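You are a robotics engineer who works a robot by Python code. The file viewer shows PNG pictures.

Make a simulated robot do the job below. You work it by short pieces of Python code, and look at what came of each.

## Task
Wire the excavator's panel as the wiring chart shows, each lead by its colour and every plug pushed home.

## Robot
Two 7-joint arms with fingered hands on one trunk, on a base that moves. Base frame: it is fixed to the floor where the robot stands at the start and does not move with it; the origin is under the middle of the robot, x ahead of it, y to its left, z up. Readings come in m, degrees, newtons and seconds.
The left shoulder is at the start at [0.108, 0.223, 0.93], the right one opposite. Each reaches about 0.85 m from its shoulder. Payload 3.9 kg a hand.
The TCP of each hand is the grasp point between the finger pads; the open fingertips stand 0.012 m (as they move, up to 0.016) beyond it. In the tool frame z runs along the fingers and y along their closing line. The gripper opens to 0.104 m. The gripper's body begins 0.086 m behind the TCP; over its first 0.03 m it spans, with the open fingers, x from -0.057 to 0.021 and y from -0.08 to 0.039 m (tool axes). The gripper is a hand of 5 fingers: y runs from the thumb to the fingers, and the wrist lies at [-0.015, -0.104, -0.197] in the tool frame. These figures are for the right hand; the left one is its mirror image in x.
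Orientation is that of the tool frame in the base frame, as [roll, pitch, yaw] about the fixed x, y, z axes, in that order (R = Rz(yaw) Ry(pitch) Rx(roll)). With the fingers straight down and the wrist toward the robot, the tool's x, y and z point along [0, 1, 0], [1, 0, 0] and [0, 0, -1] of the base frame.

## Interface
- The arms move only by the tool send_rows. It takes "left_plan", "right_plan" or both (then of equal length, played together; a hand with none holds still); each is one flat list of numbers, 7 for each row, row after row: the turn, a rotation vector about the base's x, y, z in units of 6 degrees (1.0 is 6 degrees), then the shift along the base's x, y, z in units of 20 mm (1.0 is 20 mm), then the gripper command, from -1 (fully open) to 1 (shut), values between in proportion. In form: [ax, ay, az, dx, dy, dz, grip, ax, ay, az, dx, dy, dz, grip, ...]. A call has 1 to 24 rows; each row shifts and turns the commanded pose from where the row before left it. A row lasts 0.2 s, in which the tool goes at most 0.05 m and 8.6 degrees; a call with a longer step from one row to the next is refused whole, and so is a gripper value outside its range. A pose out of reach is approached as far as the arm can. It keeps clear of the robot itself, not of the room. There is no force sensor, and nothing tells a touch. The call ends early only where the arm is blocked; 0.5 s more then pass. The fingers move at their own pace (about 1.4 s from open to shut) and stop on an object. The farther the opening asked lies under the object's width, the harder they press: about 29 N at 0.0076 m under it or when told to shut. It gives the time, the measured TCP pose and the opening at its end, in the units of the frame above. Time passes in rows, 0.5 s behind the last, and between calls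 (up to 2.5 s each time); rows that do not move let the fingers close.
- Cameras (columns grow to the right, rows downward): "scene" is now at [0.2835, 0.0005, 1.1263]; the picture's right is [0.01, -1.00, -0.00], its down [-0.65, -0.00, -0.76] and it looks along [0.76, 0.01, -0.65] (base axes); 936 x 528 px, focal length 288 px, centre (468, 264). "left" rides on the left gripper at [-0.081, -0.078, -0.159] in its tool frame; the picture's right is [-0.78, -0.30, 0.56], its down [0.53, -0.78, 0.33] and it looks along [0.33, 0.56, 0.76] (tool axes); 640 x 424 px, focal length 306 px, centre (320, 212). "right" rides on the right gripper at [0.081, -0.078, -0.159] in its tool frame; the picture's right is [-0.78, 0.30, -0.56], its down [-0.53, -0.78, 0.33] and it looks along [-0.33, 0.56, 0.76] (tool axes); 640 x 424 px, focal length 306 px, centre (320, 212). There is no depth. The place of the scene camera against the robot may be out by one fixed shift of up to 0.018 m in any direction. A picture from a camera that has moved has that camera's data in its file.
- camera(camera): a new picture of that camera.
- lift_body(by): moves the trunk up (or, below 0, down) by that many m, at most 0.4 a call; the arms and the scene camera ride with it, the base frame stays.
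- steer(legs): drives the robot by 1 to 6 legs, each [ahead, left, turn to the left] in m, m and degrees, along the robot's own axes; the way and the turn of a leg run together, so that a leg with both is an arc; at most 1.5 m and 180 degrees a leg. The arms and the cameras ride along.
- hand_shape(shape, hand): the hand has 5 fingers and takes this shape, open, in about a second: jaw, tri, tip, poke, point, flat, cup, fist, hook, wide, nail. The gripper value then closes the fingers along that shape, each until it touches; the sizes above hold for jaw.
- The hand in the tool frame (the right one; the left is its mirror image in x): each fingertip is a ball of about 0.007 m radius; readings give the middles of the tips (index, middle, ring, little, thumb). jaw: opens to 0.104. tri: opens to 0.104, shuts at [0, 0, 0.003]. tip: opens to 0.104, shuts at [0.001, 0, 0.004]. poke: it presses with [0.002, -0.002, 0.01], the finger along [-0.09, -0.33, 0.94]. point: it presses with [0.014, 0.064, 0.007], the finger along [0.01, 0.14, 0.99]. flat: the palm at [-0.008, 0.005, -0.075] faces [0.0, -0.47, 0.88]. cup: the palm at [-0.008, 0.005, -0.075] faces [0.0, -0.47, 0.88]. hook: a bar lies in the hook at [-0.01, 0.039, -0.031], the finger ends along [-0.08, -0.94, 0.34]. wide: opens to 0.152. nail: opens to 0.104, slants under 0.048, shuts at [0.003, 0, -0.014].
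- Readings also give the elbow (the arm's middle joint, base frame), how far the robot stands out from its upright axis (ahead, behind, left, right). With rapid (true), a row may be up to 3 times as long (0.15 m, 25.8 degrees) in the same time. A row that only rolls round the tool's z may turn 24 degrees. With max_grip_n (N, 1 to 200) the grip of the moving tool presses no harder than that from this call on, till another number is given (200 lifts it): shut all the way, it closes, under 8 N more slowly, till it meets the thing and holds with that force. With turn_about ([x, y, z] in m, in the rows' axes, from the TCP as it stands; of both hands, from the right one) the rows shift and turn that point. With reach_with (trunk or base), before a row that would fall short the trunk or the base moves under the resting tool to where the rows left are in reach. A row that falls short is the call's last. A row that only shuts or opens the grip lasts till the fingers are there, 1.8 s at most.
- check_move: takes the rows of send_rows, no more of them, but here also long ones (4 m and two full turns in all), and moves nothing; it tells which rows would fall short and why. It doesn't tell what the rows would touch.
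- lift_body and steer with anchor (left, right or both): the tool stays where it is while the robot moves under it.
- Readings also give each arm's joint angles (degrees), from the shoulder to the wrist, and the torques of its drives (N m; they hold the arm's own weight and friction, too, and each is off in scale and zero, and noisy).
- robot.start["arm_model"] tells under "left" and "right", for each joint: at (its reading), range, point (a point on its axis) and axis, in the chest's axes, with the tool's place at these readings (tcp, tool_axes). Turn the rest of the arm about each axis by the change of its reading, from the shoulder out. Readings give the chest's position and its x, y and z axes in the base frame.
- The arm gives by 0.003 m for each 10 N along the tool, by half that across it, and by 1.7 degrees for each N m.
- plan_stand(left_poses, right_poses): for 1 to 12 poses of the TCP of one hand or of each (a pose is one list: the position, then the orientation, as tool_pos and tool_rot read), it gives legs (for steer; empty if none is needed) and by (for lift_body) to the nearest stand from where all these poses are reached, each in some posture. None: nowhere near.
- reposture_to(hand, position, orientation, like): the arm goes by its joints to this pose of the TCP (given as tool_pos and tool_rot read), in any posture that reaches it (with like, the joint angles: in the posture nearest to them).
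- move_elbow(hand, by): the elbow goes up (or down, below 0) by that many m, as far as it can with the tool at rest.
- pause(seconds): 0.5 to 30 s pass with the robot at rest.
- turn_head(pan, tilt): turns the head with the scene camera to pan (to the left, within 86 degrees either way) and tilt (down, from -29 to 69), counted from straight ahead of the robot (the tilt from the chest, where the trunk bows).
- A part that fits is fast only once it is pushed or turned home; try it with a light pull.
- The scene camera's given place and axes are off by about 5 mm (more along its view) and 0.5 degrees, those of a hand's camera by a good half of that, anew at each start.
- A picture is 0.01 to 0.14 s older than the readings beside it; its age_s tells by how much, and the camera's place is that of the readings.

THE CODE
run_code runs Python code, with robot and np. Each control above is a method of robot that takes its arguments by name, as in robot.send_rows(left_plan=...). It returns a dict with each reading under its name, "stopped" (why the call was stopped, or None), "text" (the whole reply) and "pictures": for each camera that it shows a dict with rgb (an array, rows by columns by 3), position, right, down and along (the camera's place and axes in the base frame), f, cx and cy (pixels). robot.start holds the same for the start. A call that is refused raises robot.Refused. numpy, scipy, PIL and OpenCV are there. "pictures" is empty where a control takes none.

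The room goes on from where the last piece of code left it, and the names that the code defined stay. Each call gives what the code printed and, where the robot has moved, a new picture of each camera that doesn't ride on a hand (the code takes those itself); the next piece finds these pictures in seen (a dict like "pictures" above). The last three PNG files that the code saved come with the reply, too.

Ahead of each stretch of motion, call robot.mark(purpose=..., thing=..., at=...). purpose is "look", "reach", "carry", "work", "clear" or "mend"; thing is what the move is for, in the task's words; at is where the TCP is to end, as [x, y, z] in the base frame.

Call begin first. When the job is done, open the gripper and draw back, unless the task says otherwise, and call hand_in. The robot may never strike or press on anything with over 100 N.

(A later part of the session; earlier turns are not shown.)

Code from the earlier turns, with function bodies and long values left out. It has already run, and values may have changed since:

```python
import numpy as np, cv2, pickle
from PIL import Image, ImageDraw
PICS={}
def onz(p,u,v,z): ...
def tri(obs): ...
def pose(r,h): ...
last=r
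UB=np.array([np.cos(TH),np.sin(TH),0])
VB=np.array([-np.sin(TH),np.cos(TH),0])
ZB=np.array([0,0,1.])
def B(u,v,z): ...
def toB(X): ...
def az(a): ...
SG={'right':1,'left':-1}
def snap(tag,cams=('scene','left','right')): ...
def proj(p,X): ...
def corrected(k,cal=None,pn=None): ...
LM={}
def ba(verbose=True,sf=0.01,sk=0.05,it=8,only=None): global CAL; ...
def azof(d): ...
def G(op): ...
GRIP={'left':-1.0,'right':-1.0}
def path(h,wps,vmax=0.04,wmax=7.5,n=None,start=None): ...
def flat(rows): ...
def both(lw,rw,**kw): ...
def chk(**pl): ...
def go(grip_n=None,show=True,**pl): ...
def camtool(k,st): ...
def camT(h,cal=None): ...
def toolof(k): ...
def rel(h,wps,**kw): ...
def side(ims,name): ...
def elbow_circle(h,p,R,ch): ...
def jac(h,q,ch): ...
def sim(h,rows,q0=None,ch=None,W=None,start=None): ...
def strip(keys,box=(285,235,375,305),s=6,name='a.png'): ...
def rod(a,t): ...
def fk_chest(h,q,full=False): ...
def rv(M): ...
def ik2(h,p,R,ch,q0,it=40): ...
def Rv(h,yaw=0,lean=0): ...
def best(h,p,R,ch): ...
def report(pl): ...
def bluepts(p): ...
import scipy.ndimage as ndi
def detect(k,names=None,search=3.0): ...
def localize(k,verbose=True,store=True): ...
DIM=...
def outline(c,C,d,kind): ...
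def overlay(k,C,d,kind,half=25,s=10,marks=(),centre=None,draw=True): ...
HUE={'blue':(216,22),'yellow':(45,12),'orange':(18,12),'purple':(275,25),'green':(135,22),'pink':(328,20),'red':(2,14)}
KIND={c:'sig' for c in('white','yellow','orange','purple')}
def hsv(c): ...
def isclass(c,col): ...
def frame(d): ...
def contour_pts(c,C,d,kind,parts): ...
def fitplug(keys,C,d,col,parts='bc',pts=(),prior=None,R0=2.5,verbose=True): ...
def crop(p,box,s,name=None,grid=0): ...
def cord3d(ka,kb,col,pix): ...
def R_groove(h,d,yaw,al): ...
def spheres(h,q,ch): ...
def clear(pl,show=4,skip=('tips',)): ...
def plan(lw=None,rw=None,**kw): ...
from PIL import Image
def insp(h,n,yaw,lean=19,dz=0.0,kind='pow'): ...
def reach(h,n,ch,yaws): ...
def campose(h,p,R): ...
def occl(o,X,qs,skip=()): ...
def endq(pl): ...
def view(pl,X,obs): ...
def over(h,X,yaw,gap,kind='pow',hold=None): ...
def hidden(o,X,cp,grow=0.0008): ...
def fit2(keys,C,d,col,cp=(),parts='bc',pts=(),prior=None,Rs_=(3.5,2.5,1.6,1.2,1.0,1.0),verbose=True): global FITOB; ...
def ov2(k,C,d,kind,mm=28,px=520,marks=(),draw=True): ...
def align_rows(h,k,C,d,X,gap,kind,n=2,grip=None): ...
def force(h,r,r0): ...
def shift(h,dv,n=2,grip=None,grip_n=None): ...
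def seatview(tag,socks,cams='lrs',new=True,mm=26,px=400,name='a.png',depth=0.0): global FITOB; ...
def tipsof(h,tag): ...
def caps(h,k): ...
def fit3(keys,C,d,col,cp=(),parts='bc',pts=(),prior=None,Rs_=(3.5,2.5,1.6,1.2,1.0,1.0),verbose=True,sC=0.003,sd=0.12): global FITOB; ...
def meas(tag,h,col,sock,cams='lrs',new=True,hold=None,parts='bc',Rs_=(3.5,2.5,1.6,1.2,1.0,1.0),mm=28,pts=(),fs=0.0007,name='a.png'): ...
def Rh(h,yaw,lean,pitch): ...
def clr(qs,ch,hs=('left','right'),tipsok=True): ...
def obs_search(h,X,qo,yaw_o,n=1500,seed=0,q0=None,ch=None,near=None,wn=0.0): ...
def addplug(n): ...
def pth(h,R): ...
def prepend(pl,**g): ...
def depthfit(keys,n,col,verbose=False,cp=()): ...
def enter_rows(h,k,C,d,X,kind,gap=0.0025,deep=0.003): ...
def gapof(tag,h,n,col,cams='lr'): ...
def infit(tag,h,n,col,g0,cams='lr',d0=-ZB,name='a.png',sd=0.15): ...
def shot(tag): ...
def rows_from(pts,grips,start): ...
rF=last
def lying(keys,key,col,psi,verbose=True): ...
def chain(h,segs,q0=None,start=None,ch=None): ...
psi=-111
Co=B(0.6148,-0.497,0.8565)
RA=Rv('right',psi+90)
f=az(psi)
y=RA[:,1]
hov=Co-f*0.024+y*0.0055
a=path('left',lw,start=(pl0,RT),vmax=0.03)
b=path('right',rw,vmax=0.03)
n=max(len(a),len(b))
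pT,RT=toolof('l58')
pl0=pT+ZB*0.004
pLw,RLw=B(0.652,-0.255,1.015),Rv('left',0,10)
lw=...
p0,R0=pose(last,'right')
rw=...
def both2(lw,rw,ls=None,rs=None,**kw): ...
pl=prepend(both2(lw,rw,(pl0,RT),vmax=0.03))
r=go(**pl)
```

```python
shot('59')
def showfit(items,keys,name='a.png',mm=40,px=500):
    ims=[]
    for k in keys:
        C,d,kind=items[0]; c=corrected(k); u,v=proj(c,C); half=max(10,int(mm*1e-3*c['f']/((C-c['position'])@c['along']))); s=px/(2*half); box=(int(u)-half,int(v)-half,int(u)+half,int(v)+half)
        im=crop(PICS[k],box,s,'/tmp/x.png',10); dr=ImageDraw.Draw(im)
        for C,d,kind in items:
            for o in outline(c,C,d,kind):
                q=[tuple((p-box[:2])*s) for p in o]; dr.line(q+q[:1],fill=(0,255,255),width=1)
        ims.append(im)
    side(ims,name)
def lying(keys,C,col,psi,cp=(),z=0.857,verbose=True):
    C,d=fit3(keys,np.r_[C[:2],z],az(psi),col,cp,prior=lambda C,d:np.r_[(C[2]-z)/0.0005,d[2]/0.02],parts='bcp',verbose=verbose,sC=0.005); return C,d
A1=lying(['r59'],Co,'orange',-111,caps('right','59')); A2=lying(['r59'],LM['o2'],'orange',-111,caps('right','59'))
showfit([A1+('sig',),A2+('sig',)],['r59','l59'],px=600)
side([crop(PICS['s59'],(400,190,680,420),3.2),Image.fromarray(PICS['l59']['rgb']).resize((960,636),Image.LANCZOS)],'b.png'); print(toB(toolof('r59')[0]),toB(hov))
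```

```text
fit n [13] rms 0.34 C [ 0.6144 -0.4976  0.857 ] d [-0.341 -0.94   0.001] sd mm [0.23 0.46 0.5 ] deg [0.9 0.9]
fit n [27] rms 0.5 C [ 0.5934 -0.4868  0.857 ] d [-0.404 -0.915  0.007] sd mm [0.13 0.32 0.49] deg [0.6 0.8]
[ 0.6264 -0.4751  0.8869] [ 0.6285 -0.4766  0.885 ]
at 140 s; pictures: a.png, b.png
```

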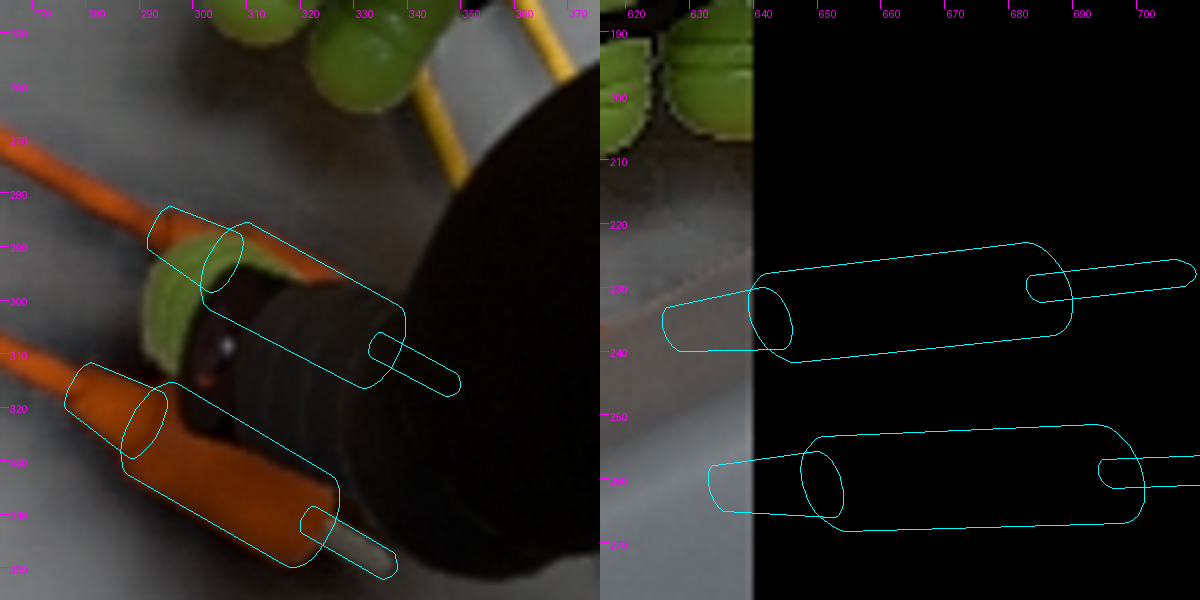

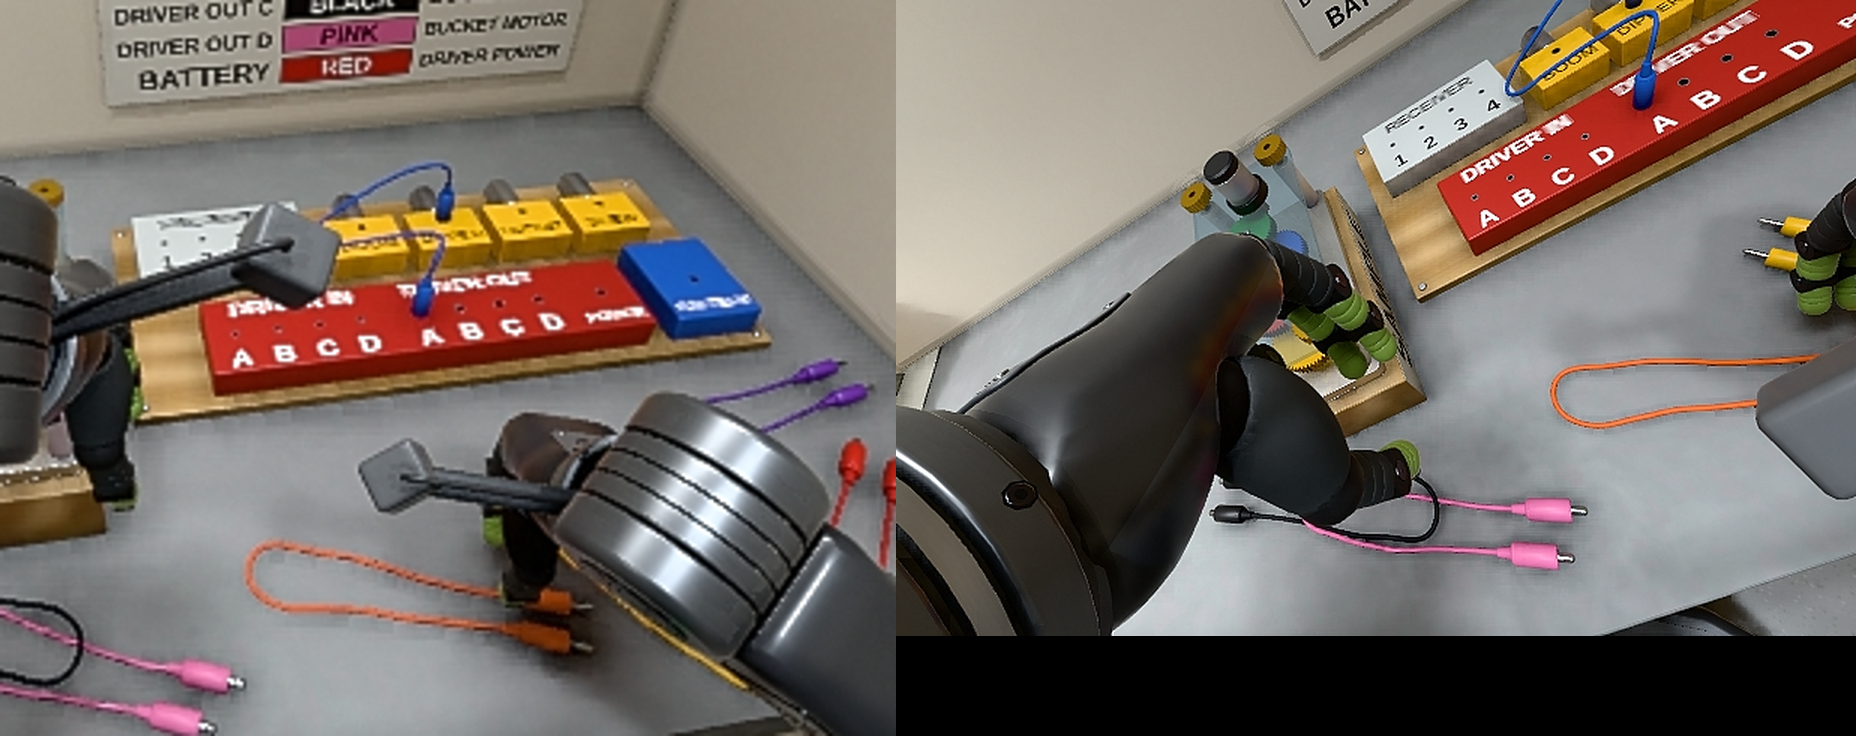

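```python
def sweep_rows(h,tag,C,psi,zb=0.8505,rb=0.006,press=0.0037):
    t,R=toolof(h[0]+tag); f=az(psi); y=R[:,1]-ZB*R[2,1]; th=float(last[h+'_fingertips'][4][1])
    d=np.array(C)-t; d[2]=zb+0.0107-press-t[2]; e=0.0066-rb; up=press+0.001
    w=[(d-f*0.024+y*(-0.0118-th)+ZB*(up+0.007),None,None,0.014),(d-f*0.024+y*(-0.0118-th)+ZB*up,None,None,0.007),(d-f*0.022+y*(-0.0205+e-th)+ZB*up,None,None,0.006),(d+y*(-0.0172+e-th)+ZB*(up-0.0005),None,None,0.008),(d+y*(-0.0172+e-th),None,None,0.005)]
    print('thumb',th,'end',toB(t+w[-1][0])); return rel(h,w)
rF=last; rows=sweep_rows('right','59',A1[0],-110.5); report({'right':rows})
r=go(right=rows); print(force('right',r,rF),np.array(r['right_fingertips'])[[0,1,4]])
snap('60',('right',)); crop(PICS['r60'],(240,200,380,340),6,'a.png',10)
```

```text
thumb -0.0196 end [ 0.6172 -0.4986  0.8575]
right 9 q [  19.   42.  -29.  137.   16. -103.   60.] elbow end [ 0.33 -0.68  0.92] minV -0.681 minZ 0.915 wrist [ 0.51 -0.48  1.06] err 0.0 margin 5.0
t 141.9 stopped None base [0.322, -0.1488, 12.6] chest [0.3054, -0.1524, 1.1593]
  right [0.7391, -0.2907, 0.8624] [180.0, -0.5, 86.3] open 0.0226 q [19.1, 41.8, -28.7, 137.5, 16.6, -103.3, 59.7] elbow [0.5218, -0.5484, 0.9229]
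(array([3.9, 2.5, 8.6]), array([-4.46,  1.42, -2.27, -1.93,  0.53, -0.78, -0.12])) [[ 0.0076  0.0181  0.0041]
 [-0.0089  0.0182  0.0034]
 [ 0.0004 -0.0183  0.0032]]
at 142 s; pictures: scene, a.png
```

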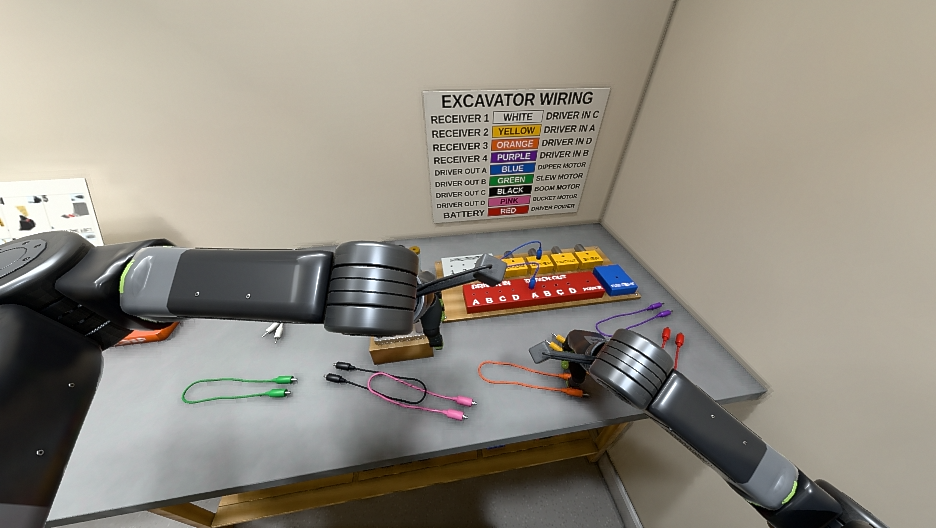

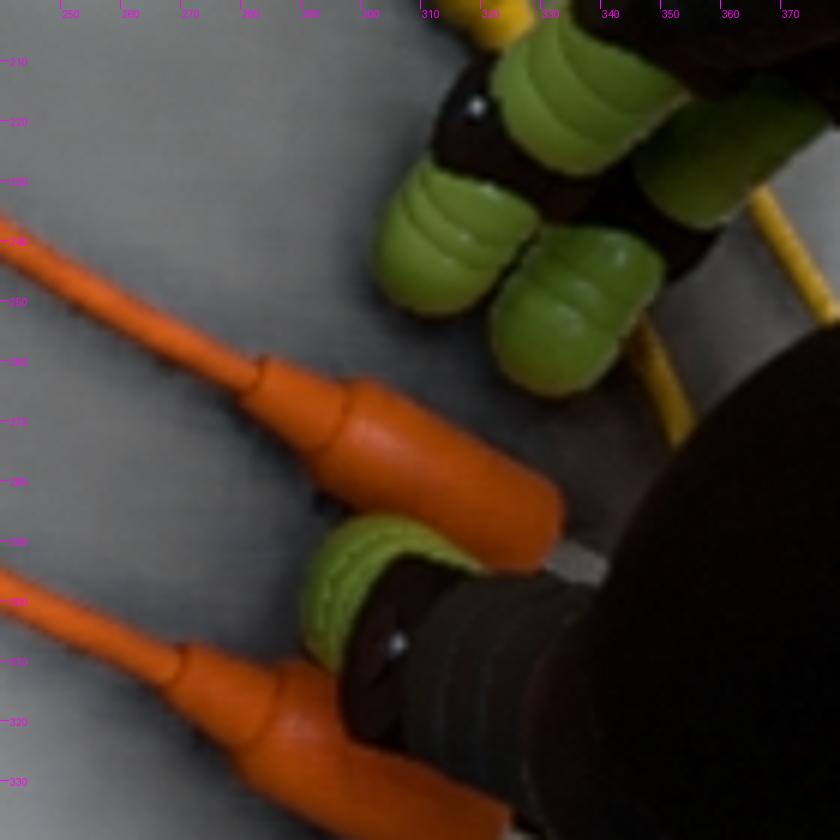

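```python
p0,R0=pose(last,'right')
top=B(0.70,-0.495,1.195)
rows=path('right',[(p0+ZB*0.035,R0,1,0.008),(p0+ZB*0.10+UB*0.012,R0,1,0.016),(top,R0,1,0.019)],start=(p0-ZB*0.004,R0)); rows[:,6]=1
pl={'right':rows}; report(pl); clear(pl,5)
print([ (o[0].round().tolist(),o[1].round(2).tolist()) for o in sim('right',rows)[::4]])
c_=chk(right=rows)
```

```text
right 23 q [ 106.   44.  -60.  107.   72. -115.   68.] elbow end [ 0.48 -0.7   1.22] minV -0.724 minZ 0.922 wrist [ 0.59 -0.47  1.4 ] err 0.0 margin 0.0
[(0.033, 'arms', 12, ('cam', 'cam')), (0.056, 'r:bench', 0, 'mcp'), (0.061, 'r:wallR', 14, 'elbow'), (0.136, 'r:panel', 0, 'mcp'), (0.158, 'r:pOA', 7, 'fing')]
[([19.0, 42.0, -29.0, 138.0, 17.0, -104.0, 60.0], [0.33, -0.68, 0.92]), ([24.0, 41.0, -27.0, 140.0, 21.0, -110.0, 59.0], [0.36, -0.68, 0.93]), ([43.0, 47.0, -34.0, 139.0, 37.0, -115.0, 68.0], [0.41, -0.71, 0.99]), ([66.0, 51.0, -44.0, 135.0, 54.0, -115.0, 75.0], [0.44, -0.72, 1.07]), ([86.0, 50.0, -52.0, 126.0, 65.0, -115.0, 75.0], [0.46, -0.72, 1.14]), ([101.0, 46.0, -58.0, 113.0, 71.0, -115.0, 71.0], [0.48, -0.71, 1.2])]
every row is in reach
right fingertips at the last pose, as now bent (base frame): [[0.835, -0.257, 1.189], [0.834, -0.274, 1.189], [0.808, -0.288, 1.248], [0.807, -0.299, 1.254], [0.799, -0.262, 1.19]]
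at 142 s; pictures: scene
```

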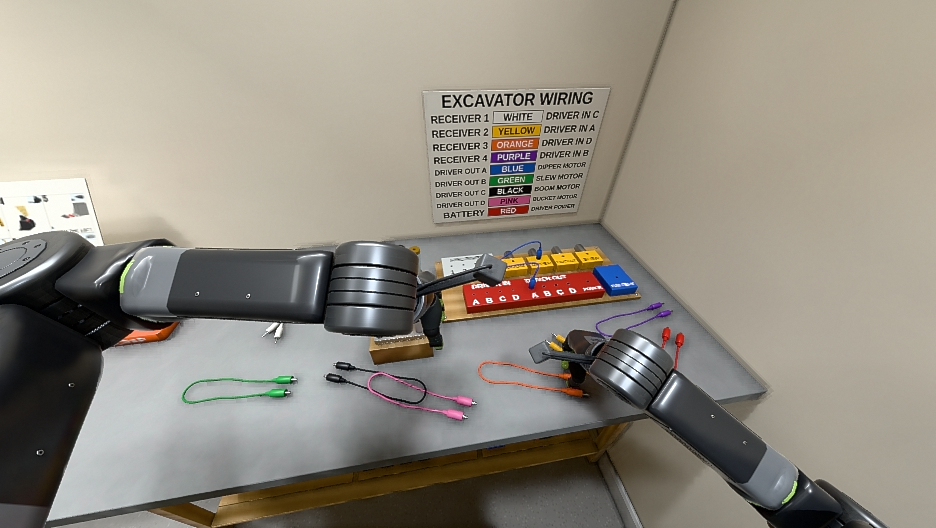

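```python
r=go(right=np.array([[0,0,0,0,0,0,1.0]]),grip_n=7); print(np.array(r['right_fingertips'])[[0,1,4]].tolist())
snap('61',('right',))
if r['right_opening']>0.004:
    robot.mark(purpose='carry',thing='orange lead',at=[float(x) for x in top])
    r=go(right=rows); print(np.array(r['right_fingertips'])[[0,1,4]].tolist())
```

```text
t 142.6 stopped None base [0.322, -0.1488, 12.6] chest [0.3041, -0.1526, 1.1593]
  right [0.7386, -0.2913, 0.863] [-179.7, -0.6, 86.5] open 0.0101 q [19.2, 41.8, -28.5, 137.5, 17.0, -103.4, 59.7] elbow [0.5246, -0.5508, 0.9236]
[[0.0092, 0.011, 0.004], [-0.0088, 0.01, 0.0038], [0.0011, -0.0162, 0.0041]]
t 147.9 stopped None base [0.322, -0.1488, 12.6] chest [0.3078, -0.1506, 1.1589]
  right [0.8165, -0.263, 1.1935] [-179.8, -0.3, 86.4] open 0.0031 q [114.0, 46.9, -71.2, 107.8, 77.5, -108.5, 70.4] elbow [0.6586, -0.5318, 1.2503]
[[0.0084, 0.0081, 0.0042], [-0.0081, 0.007, 0.0046], [0.0011, -0.0143, 0.003]]
at 148 s; pictures: scene
```

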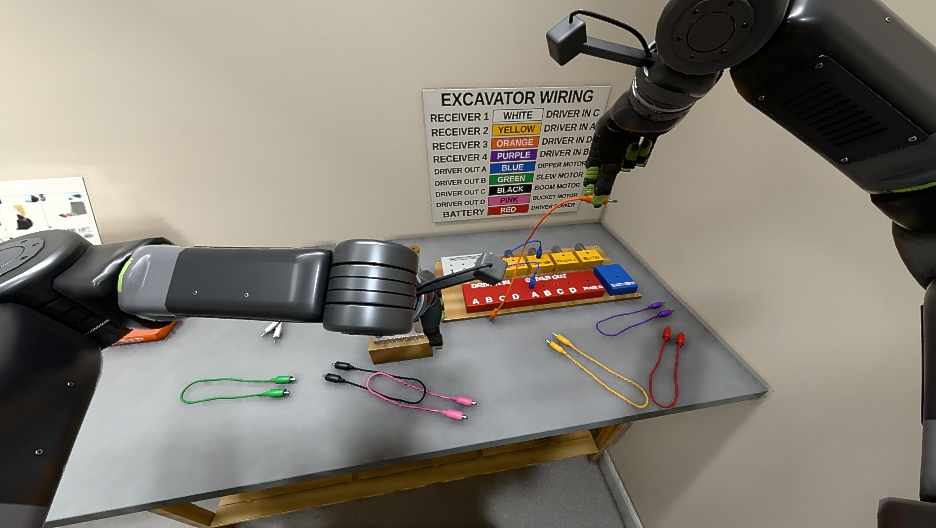

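```python
shot('62')
strip(['r61','r62'],(270,225,360,305),7)
side([Image.fromarray(PICS[k]['rgb']).resize((960,636),Image.LANCZOS) for k in ['l62','r62']],'b.png')
```

```text
at 148 s; pictures: a.png, b.png
```

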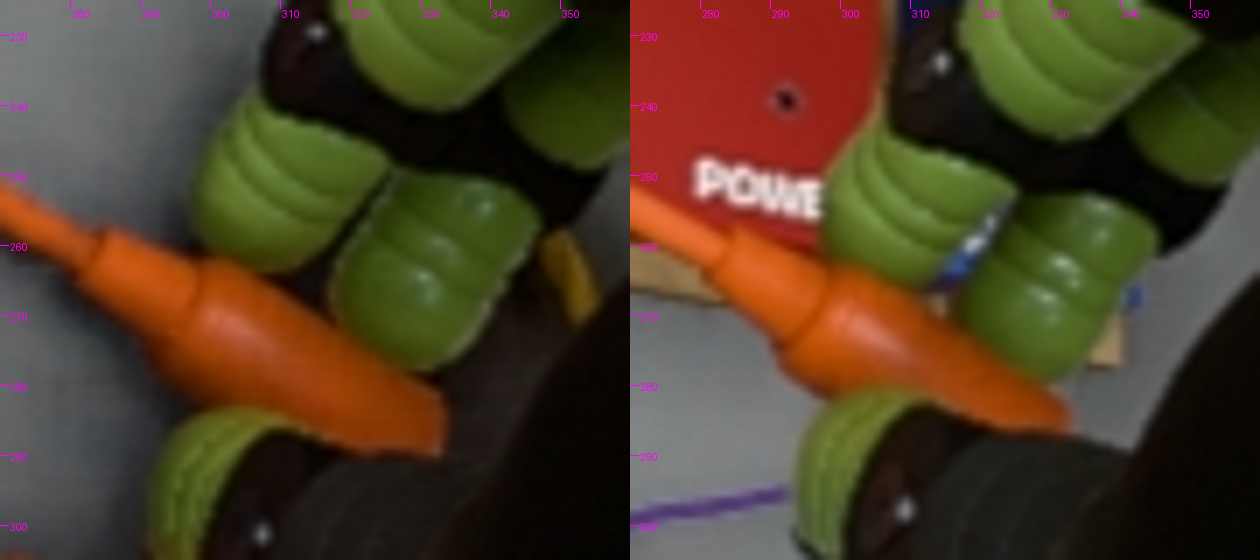

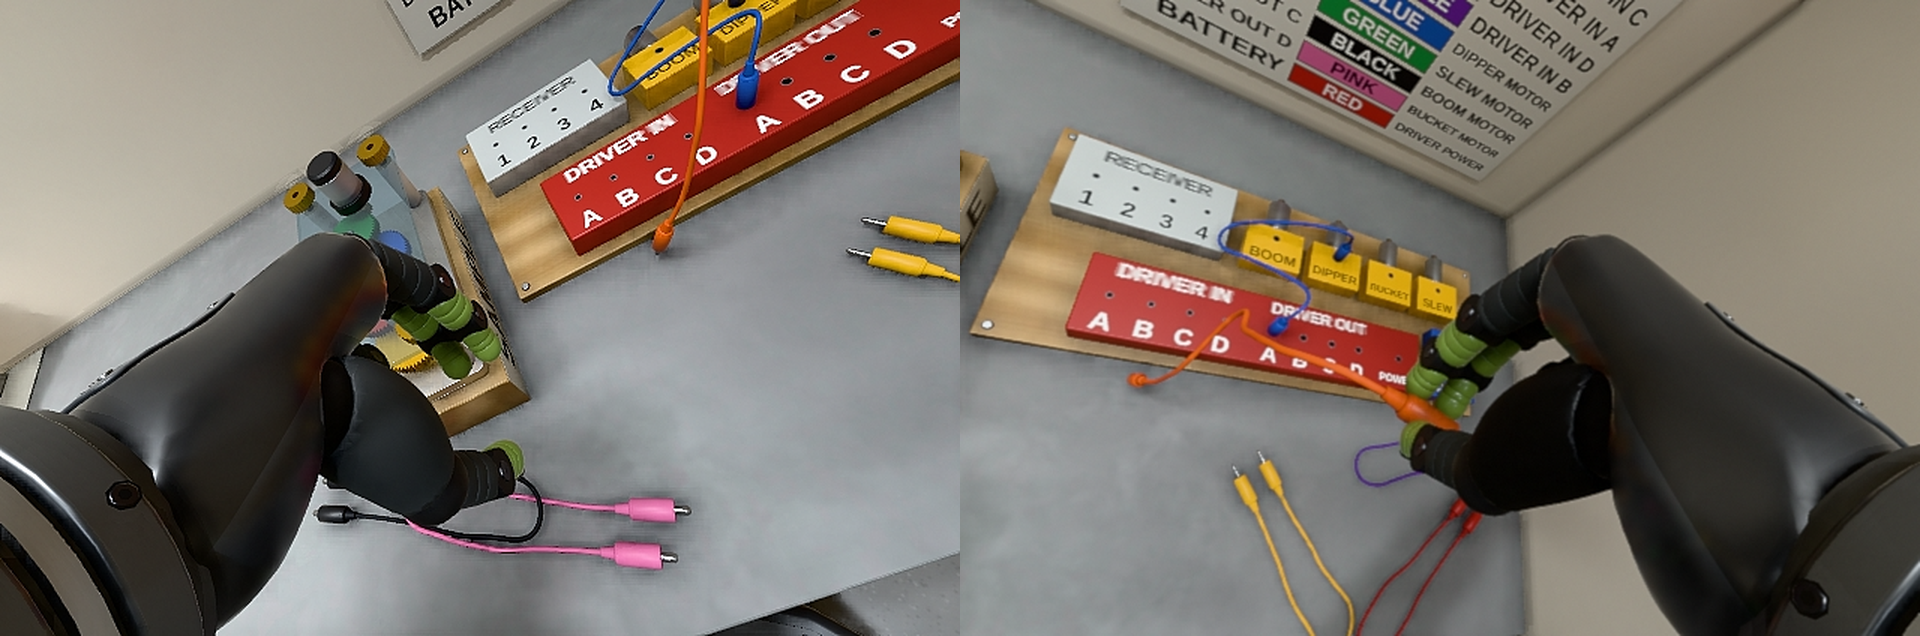

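```python
X,e=tri([(corrected('s62'),493,316),(corrected('l62'),441.5,158),(corrected('r62'),118.5,253.5)]); print(toB(X),e)
K=['l62','r62','s62']
C,d=fit3(K,X,B(-0.25,0.1,-1),'orange',parts='bcp',sd=0.3)
side([ov2(k,C,d,'sig',mm=40,px=500) for k in K],'a.png')
snap('62b'); print([np.abs(PICS[c+'62']['rgb'].astype(int)-PICS[c+'62b']['rgb']).max() for c in 'lrs'])
```

```text
[ 0.7696 -0.3868  0.8775] [array([1.9, 0.3]), array([-1.5,  0.6]), array([-1.9, -1.1])]
fit n [34, 35, 44] rms 0.65 C [ 0.7688 -0.3883  0.8766] d [ 0.221  0.141 -0.965] sd mm [0.17 0.11 0.53] deg [0.7 0.4]
[np.int64(8), np.int64(9), np.int64(6)]
at 148 s; pictures: a.png
```

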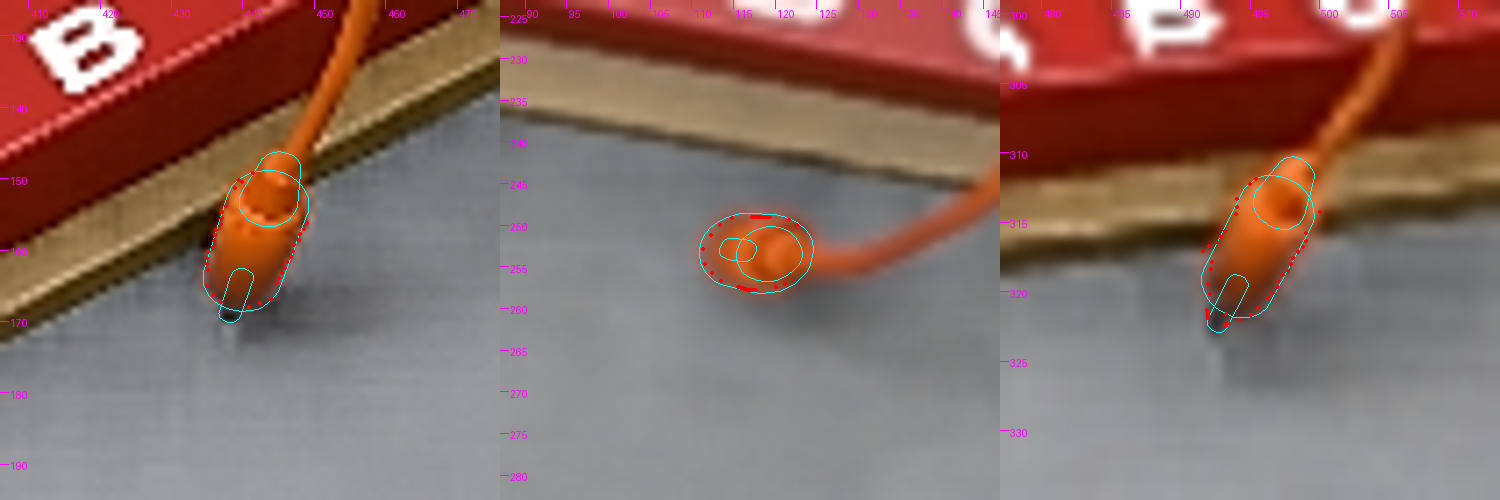

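```python
c=corrected('l62'); print([toB(onz(c,u,v,0.8866)) for u,v in [(420,142),(445,127)]],[toB(onz(c,u,v,0.862)) for u,v in [(420,156),(470,130)]])
NAT={'left':(np.array([-0.001,0.0005,0.0065]),np.array([0.19,-0.06,0.98])),'right':(np.array([0.001,0.0005,0.0065]),np.array([-0.19,-0.06,0.98]))}
def grasp_pose(h,C,d,yaw,hold=None):
    Ct,dt=hold or NAT[h]; dt=dt/np.linalg.norm(dt); yt=np.array([0,1.,0]); yt=yt-dt*(yt@dt); yt/=np.linalg.norm(yt); Mt=np.stack([np.cross(yt,dt),yt,dt],1)
    y=az(yaw); y=y-d*(y@d); y/=np.linalg.norm(y); R=np.stack([np.cross(y,d),y,d],1)@Mt.T
    return C-R@Ct,R
def fingers(h,p,R,op):
    s=SG[h]; a=op/2+0.007; out=[]
    for t,dv in (((0.008*s,a,0.004),(0,.62,-.78)),((-0.0087*s,a,0.0035),(0,.62,-.78)),((0,-a,0.0035),(0,-.68,-.73))):
        for f in (0,0.01,0.02,0.03): out.append((p+R@(np.array(t)+f*np.array(dv)),0.0074+f*0.08))
    return out
def fclear(h,p,R,op,boxes):
    res={}
    for n,(lo,hi) in boxes.items():
        res[n]=round(min(np.linalg.norm(np.maximum(0,np.maximum(np.array(lo)-toB(x),toB(x)-np.array(hi))))-r for x,r in fingers(h,p,R,op)),4)
    return res
FB={'driver':([0.802,-0.68,0.85],[0.88,-0.33,0.8866]),'board':([0.787,-0.77,0.85],[1.0,-0.28,0.864])}
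for yaw in (0,-15,-30):
    tg,Rg=grasp_pose('left',C,d,yaw); print(yaw,toB(tg),toB(Rg[:,2]).round(2),fclear('left',tg,Rg,0.026,FB),fclear('left',tg+Rg[:,0]*0.035+ZB*0.012,Rg,0.03,FB))
    pre=tg+Rg[:,0]*0.035+ZB*0.012
    pl=plan([(pre+ZB*0.05+B(-0.02,0.01,0),Rg,G(0.028)),(pre,Rg,G(0.028),0.02)],None,vmax=0.03)
```

```text
[array([ 0.797 , -0.3779,  0.8866]), array([ 0.7985, -0.4097,  0.8866])] [array([ 0.7967, -0.3739,  0.862 ]), array([ 0.7953, -0.4373,  0.862 ])]
0 [ 0.7666 -0.3869  0.8827] [ 0.27 -0.05 -0.96] {'driver': np.float64(0.0048), 'board': np.float64(0.0131)} {'driver': np.float64(0.0068), 'board': np.float64(0.0243)}
left 9 q [  88.    7. -103.   98.   29.  -84.  105.] elbow end [ 0.63 -0.03  1.12] minV -0.026 minZ 1.124 wrist [ 0.61 -0.32  1.05] err 0.0 margin 18.0
[(0.024, 'l:gear', 2, 'little'), (0.059, 'l:panel', 8, 'mcp'), (0.076, 'l:bench', 8, 'thenar'), (0.106, 'arms', 3, ('cam', 'tips'))]
-15 [ 0.7672 -0.3868  0.8829] [ 0.22 -0.06 -0.97] {'driver': np.float64(0.0028), 'board': np.float64(0.0123)} {'driver': np.float64(0.003), 'board': np.float64(0.025)}
left 9 q [  87.   12. -101.   98.   31.  -72.   88.] elbow end [0.63 0.   1.12] minV 0.003 minZ 1.123 wrist [ 0.64 -0.29  1.06] err 0.0 margin 18.0
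[(0.028, 'l:gear', 2, 'little'), (0.058, 'l:panel', 8, 'mcp'), (0.08, 'l:bench', 8, 'thenar'), (0.108, 'l:pOA', 8, 'fing')]
-30 [ 0.7678 -0.3868  0.883 ] [ 0.17 -0.05 -0.98] {'driver': np.float64(0.002), 'board': np.float64(0.0118)} {'driver': np.float64(0.0023), 'board': np.float64(0.0239)}
left 10 q [ 87.  15. -98.  95.  38. -59.  69.] elbow end [0.63 0.02 1.12] minV 0.02 minZ 1.122 wrist [ 0.67 -0.28  1.07] err 0.0 margin 18.0
[(0.032, 'l:gear', 2, 'little'), (0.059, 'l:panel', 9, 'mcp'), (0.084, 'l:bench', 9, 'thenar'), (0.095, 'l:pOA', 9, 'fing')]
at 148 s; pictures: none, as the robot has not moved
```

```python
p0,R0=pose(last,'right'); tg,Rg=grasp_pose('left',C-UB*0.038,d,-10); pre=tg+Rg[:,0]*0.042+ZB*0.012
pl=plan([(pre+ZB*0.05+B(-0.015,0.01,0),Rg,G(0.032)),(pre,Rg,G(0.032),0.02)],[(p0+B(-0.04,0.0,0.001),R0,None,0.008)],vmax=0.03)
robot.mark(purpose='reach',thing='orange lead, second plug',at=[float(x) for x in tg])
r=go(**pl)
```

```text
left 8 q [  88.   11. -103.  106.   29.  -81.   99.] elbow end [ 0.63 -0.    1.13] minV -0.001 minZ 1.125 wrist [ 0.59 -0.29  1.06] err 0.0 margin 18.0
right 8 q [ 115.   50.  -69.  115.   82. -112.   75.] elbow end [ 0.45 -0.72  1.25] minV -0.717 minZ 1.249 wrist [ 0.55 -0.47  1.39] err 0.0 margin 3.0
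[(0.023, 'l:gear', 2, 'little'), (0.068, 'r:wallR', 7, 'elbow'), (0.071, 'l:panel', 7, 'mcp'), (0.079, 'l:bench', 7, 'thenar')]
t 150.5 stopped None base [0.322, -0.1488, 12.6] chest [0.3086, -0.1533, 1.1598]
  left [0.809, -0.1087, 0.893] [165.7, 0.5, 94.9] open 0.0309 q [87.9, 10.8, -102.9, 105.6, 29.2, -81.2, 98.9] elbow [0.6042, 0.1846, 1.1264]
  right [0.7785, -0.2764, 1.1941] [-179.9, -0.4, 86.4] open 0.0029 q [125.0, 51.8, -81.2, 115.3, 86.0, -104.7, 75.7] elbow [0.6243, -0.5607, 1.2735]
at 151 s; pictures: scene
```

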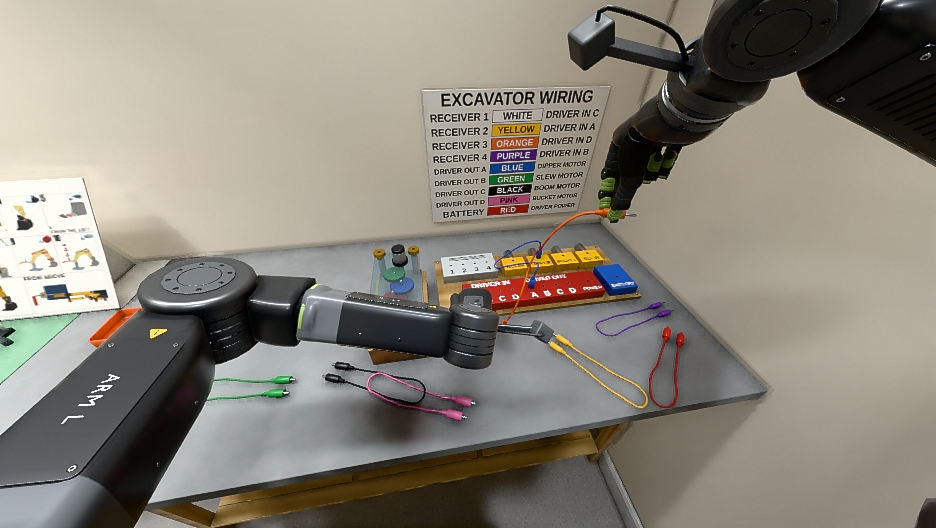

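```python
def findplug(keys,C,d,col,span=0.03,step=0.003,tilts=((0,0),),zs=(0,)):
    """coarse search by colour, then fit"""
    kind=KIND[col]; cams={k:corrected(k) for k in keys}; M={k:ndi.gaussian_filter(isclass(PICS[k]['rgb'].astype(float),col).astype(float),0.7) for k in keys}
    g=np.arange(-span,span+1e-9,step); O=np.array([B(a,b,z) for a in g for b in g for z in zs]); bestv=(-1,)
    th=np.arange(6)*np.pi/3
    for t in tilts:
        dd=d+B(t[0],t[1],0); dd/=np.linalg.norm(dd); a,b=frame(dd)
        P=np.array([dd*s+0.0045*(a*np.cos(x)+b*np.sin(x)) for s in (-0.011,-0.005,0,0.005,0.011) for x in th]); sc=0
        for k in keys:
            uv=proj(cams[k],(C+O)[:,None]+P[None]); sc=sc+ndi.map_coordinates(M[k],[uv[...,1]-.5,uv[...,0]-.5],order=1).mean(1)
        i=sc.argmax()
        if sc[i]>bestv[0]: bestv=(sc[i],C+O[i],dd)
    print('coarse',round(bestv[0],2),toB(bestv[1]),toB(bestv[2]).round(2)); return bestv[1],bestv[2]
T9=[(a,b) for a in(-.3,-.15,0,.15,.3) for b in(-.3,-.15,0,.15,.3)]
def standing(tag,C,d,col,cams='lrs',span=0.03,zs=(0,),new=True,cp=()):
    if new: shot(tag)
    K=[c+tag for c in cams]; C,d=findplug(K,C,d,col,span,0.002,T9,zs)
    C,d=fit3(K,C,d,col,cp,parts='bcp',sd=0.3); D=DIM[KIND[col]]; print('tip z',(C+d*(D['lb']/2+D['lp']))[2].round(4),'tilt',np.degrees(np.arccos(-d[2])).round(1))
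    side([ov2(k,C,d,KIND[col],mm=40,px=460) for k in K],'a.png'); return C,d
C,d=standing('63',C-UB*0.035,d,'orange')
```

```text
Traceback (most recent call last):
  File "code121", line 20, in <module>
    C,d=standing('63',C-UB*0.035,d,'orange')
        ~~~~~~~~^^^^^^^^^^^^^^^^^^^^^^^^^^^^
  File "code121", line 17, in standing
    K=[c+tag for c in cams]; C,d=findplug(K,C,d,col,span,0.002,T9,zs)
                                 ~~~~~~~~^^^^^^^^^^^^^^^^^^^^^^^^^^^^
  File "code121", line 10, in findplug
    uv=proj(cams[k],(C+O)[:,None]+P[None]); sc=sc+ndi.map_coordinates(M[k],[uv[...,1]-.5,uv[...,0]-.5],order=1).mean(1)
                                                  ~~~~~~~~~~~~~~~~~~~^^^^^^^^^^^^^^^^^^^^^^^^^^^^^^^^^^^^^^^^^^
RuntimeError: invalid shape for coordinate array
at 151 s; pictures: none, as the robot has not moved
```

```python
def cmask(k,col):
    im=PICS[k]['rgb']; return isclass(im.reshape(-1,3).astype(np.float32),col).reshape(im.shape[:2]).astype(float)
def findplug(keys,C,d,col,span=0.03,step=0.003,tilts=((0,0),),zs=(0,)):
    cams={k:corrected(k) for k in keys}; M={k:ndi.gaussian_filter(cmask(k,col),0.7) for k in keys}
    g=np.arange(-span,span+1e-9,step); O=np.array([B(a,b,z) for a in g for b in g for z in zs]); bestv=(-1,)
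    th=np.arange(6)*np.pi/3
    for t in tilts:
        dd=d+B(t[0],t[1],0); dd/=np.linalg.norm(dd); a,b=frame(dd)
        P=np.array([dd*s+0.0055*(a*np.cos(x)+b*np.sin(x)) for s in (-0.012,-0.006,0,0.006,0.012) for x in th]); sc=0
        for k in keys:
            uv=proj(cams[k],(C+O)[:,None]+P[None]); sc=sc+ndi.map_coordinates(M[k],[uv[...,1]-.5,uv[...,0]-.5],order=1).mean(1)
        i=sc.argmax()
        if sc[i]>bestv[0]: bestv=(sc[i],C+O[i],dd)
    print('coarse',round(bestv[0],2),toB(bestv[1]),toB(bestv[2]).round(2)); return bestv[1],bestv[2]
print(HUE)
C0_,d0_=C,d
C,d=standing('63',C-UB*0.035,d,'orange',new=False)
side([Image.fromarray(PICS[k]['rgb']).resize((960,636),Image.LANCZOS) for k in ['l63','r63']],'b.png')
```

```text
{'blue': (216, 22), 'yellow': (45, 12), 'orange': (18, 12), 'purple': (275, 25), 'green': (135, 22), 'pink': (328, 20), 'red': (2, 14)}
coarse 2.21 [ 0.7438 -0.3983  0.8766] [ 0.36  0.13 -0.92]
fit n [36, 35, 17] rms 0.64 C [ 0.7431 -0.3983  0.8763] d [ 0.268  0.117 -0.956] sd mm [0.13 0.07 0.3 ] deg [0.4 0.4]
tip z 0.8503 tilt 17.0
at 151 s; pictures: a.png, b.png
```

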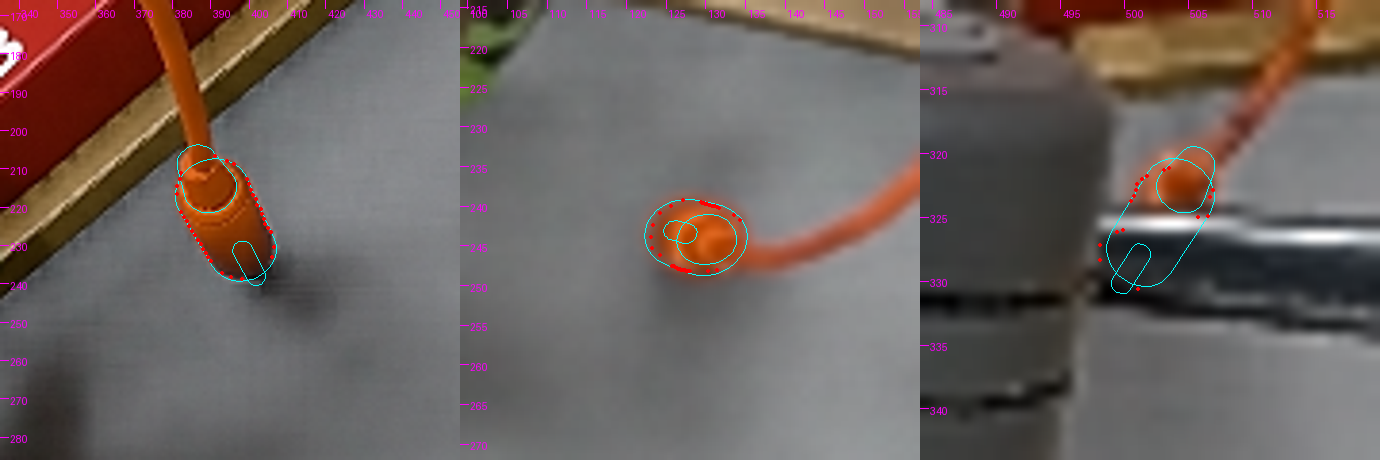

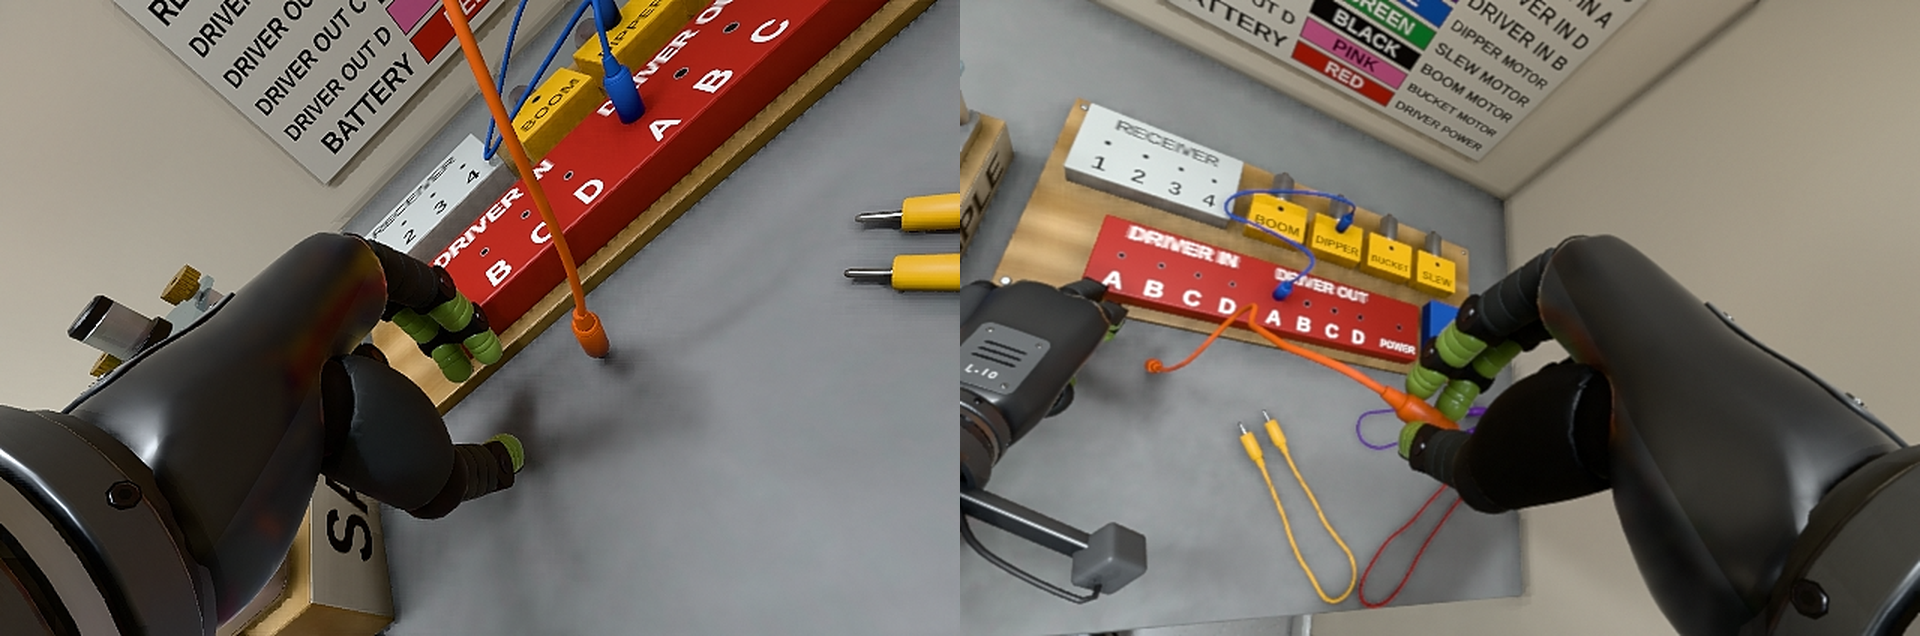

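```python
NAT={'left':(np.array([-0.0008,0.0005,0.006]),np.array([0.26,-0.04,0.965])),'right':(np.array([0.0008,0.0005,0.006]),np.array([-0.26,-0.04,0.965]))}
def slide_in(h,tag,C,d,yaw,op=0.024):
    tg,Rg=grasp_pose(h,C,d,yaw); back=-Rg[:,0]*SG[h]; back=back-ZB*back[2]
    print('target',toB(tg),'z',toB(Rg[:,2]).round(2),fclear(h,tg,Rg,op,FB))
    rows=path(h,[(tg+back*0.018+ZB*0.003,Rg),(tg,Rg,G(op),0.011)],vmax=0.016,start=toolof(h[0]+tag)); report({h:rows}); clear({h:rows}); return rows,tg
FB['driver']=([0.797,-0.68,0.85],[0.88,-0.33,0.8866])
rows,tg=slide_in('left','63',C,d,-10)
r=go(left=rows); snap('64',('left',))
r=go(left=np.array([[0,0,0,0,0,0,1.0]]),grip_n=10); print(np.array(r['left_fingertips'])[[0,1,4]].tolist())
snap('65',('left',)); strip(['l64','l65'],(275,215,375,315),6)
```

```text
target [ 0.7414 -0.3965  0.8819] z [ 0.25 -0.15 -0.96] {'driver': np.float64(0.0219), 'board': np.float64(0.0239)}
left 5 q [  85.    5. -103.   99.   25.  -77.  101.] elbow end [ 0.63 -0.04  1.11] minV -0.037 minZ 1.108 wrist [ 0.59 -0.33  1.04] err 0.0 margin 28.0
[(0.048, 'l:gear', 0, 'palm'), (0.059, 'l:panel', 3, 'mcp'), (0.065, 'l:bench', 4, 'thenar'), (0.086, 'l:pOA', 4, 'fing')]
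t 152.1 stopped None base [0.322, -0.1488, 12.6] chest [0.3086, -0.1512, 1.1571]
  left [0.8261, -0.1557, 0.8818] [163.6, 4.6, 92.9] open 0.0246 q [85.2, 5.2, -102.7, 99.0, 24.9, -77.1, 101.2] elbow [0.6131, 0.1558, 1.1058]
t 153.4 stopped None base [0.322, -0.1488, 12.6] chest [0.3087, -0.1512, 1.1571]
  left [0.8261, -0.1557, 0.8816] [163.6, 4.6, 92.9] open 0.0055 q [85.2, 5.2, -102.8, 99.0, 24.9, -77.1, 101.2] elbow [0.6131, 0.1558, 1.1058]
[[-0.0094, 0.0103, 0.0039], [0.0092, 0.0055, 0.0028], [-0.0005, -0.013, 0.0024]]
at 154 s; pictures: scene, a.png
```

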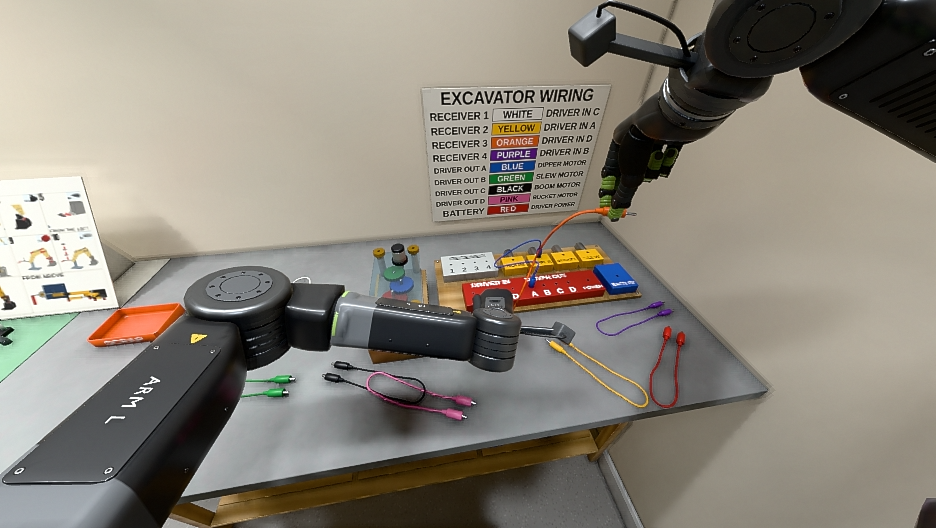

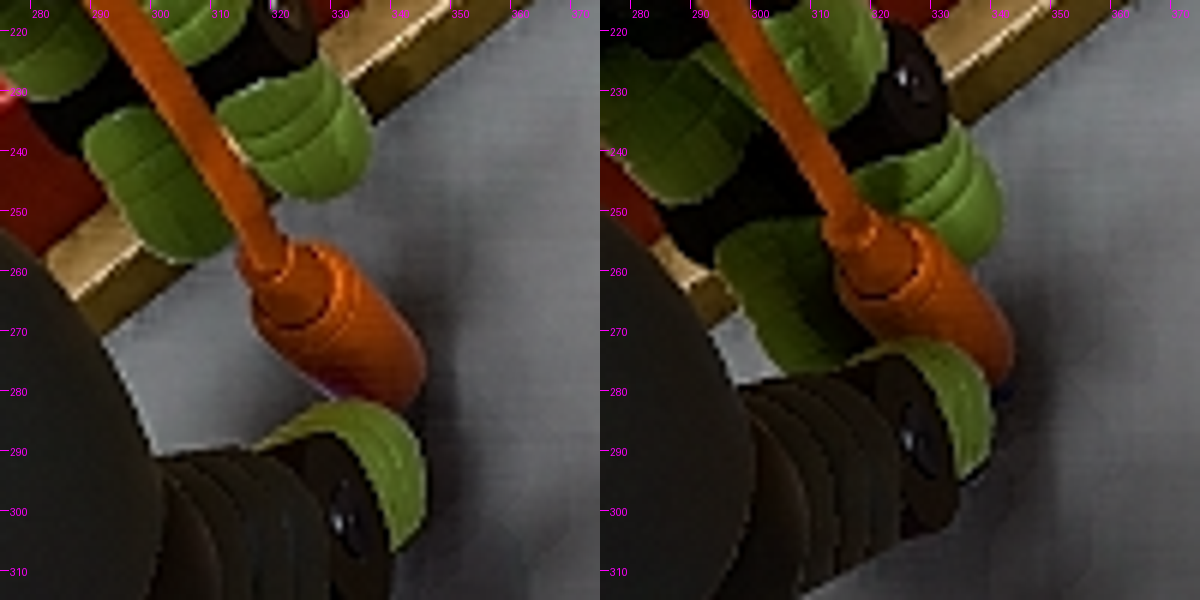

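```python
p0,RA=pose(last,'right'); pl0,Rl0=pose(last,'left'); RB=Rv('left',-5,12)
lw=[(pl0+B(-0.005,0.02,0.035),Rl0),(B(0.705,-0.325,0.99),RB),(B(0.675,-0.305,1.07),RB),(B(0.665,-0.315,1.09),RB,None,0.005)]
rw=[(B(0.67,-0.545,1.13),RA),(B(0.675,-0.555,1.03),RA),(B(0.67,-0.53,0.94),RA),(B(0.655,-0.465,0.876),RA)]
pl=both2(lw,rw,vmax=0.019)
def seps(pl):
    a=pose(last,'left')[0]+np.cumsum(pl['left'][:,3:6],0)*0.02; b=pose(last,'right')[0]+np.cumsum(pl['right'][:,3:6],0)*0.02
    print('sep',np.linalg.norm(a-b,axis=1).round(2).tolist()); print('zL',a[:,2].round(2).tolist()); print('zR',b[:,2].round(2).tolist())
seps(pl); c_=chk(**pl)
```

```text
left 21 q [105.  19. -77. 116.  69. -94.  99.] elbow end [0.62 0.04 1.22] minV -0.03 minZ 1.112 wrist [ 0.56 -0.25  1.28] err 0.0 margin 21.0
right 21 q [  88.   52. -103.  132.   40.  -86.  103.] elbow end [ 0.46 -0.72  1.13] minV -0.767 minZ 1.132 wrist [ 0.55 -0.44  1.07] err 0.0 margin 11.0
[(0.018, 'r:wallR', 11, 'elbow'), (0.031, 'l:gear', 7, 'little'), (0.033, 'arms', 9, ('cam', 'cam')), (0.066, 'l:panel', 0, 'mcp'), (0.068, 'r:bench', 20, 'mcp')]
sep [0.33, 0.31, 0.3, 0.28, 0.27, 0.26, 0.25, 0.24, 0.24, 0.24, 0.24, 0.24, 0.25, 0.26, 0.26, 0.26, 0.27, 0.27, 0.27, 0.26, 0.26]
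zL [0.89, 0.9, 0.92, 0.93, 0.94, 0.95, 0.96, 0.98, 0.99, 1.0, 1.02, 1.04, 1.05, 1.07, 1.07, 1.08, 1.08, 1.09, 1.09, 1.09, 1.09]
zR [1.19, 1.17, 1.16, 1.14, 1.13, 1.11, 1.09, 1.07, 1.05, 1.04, 1.02, 1.0, 0.98, 0.96, 0.95, 0.93, 0.92, 0.9, 0.89, 0.88, 0.88]
every row is in reach
left fingertips at the last pose, as now bent (base frame): [[0.741, -0.109, 1.087], [0.73, -0.093, 1.086], [0.714, -0.067, 1.141], [0.71, -0.056, 1.146], [0.72, -0.103, 1.088]]
right fingertips at the last pose, as now bent (base frame): [[0.772, -0.24, 0.872], [0.77, -0.257, 0.872], [0.758, -0.272, 0.942], [0.756, -0.284, 0.947], [0.75, -0.245, 0.872]]
at 154 s; pictures: scene
```

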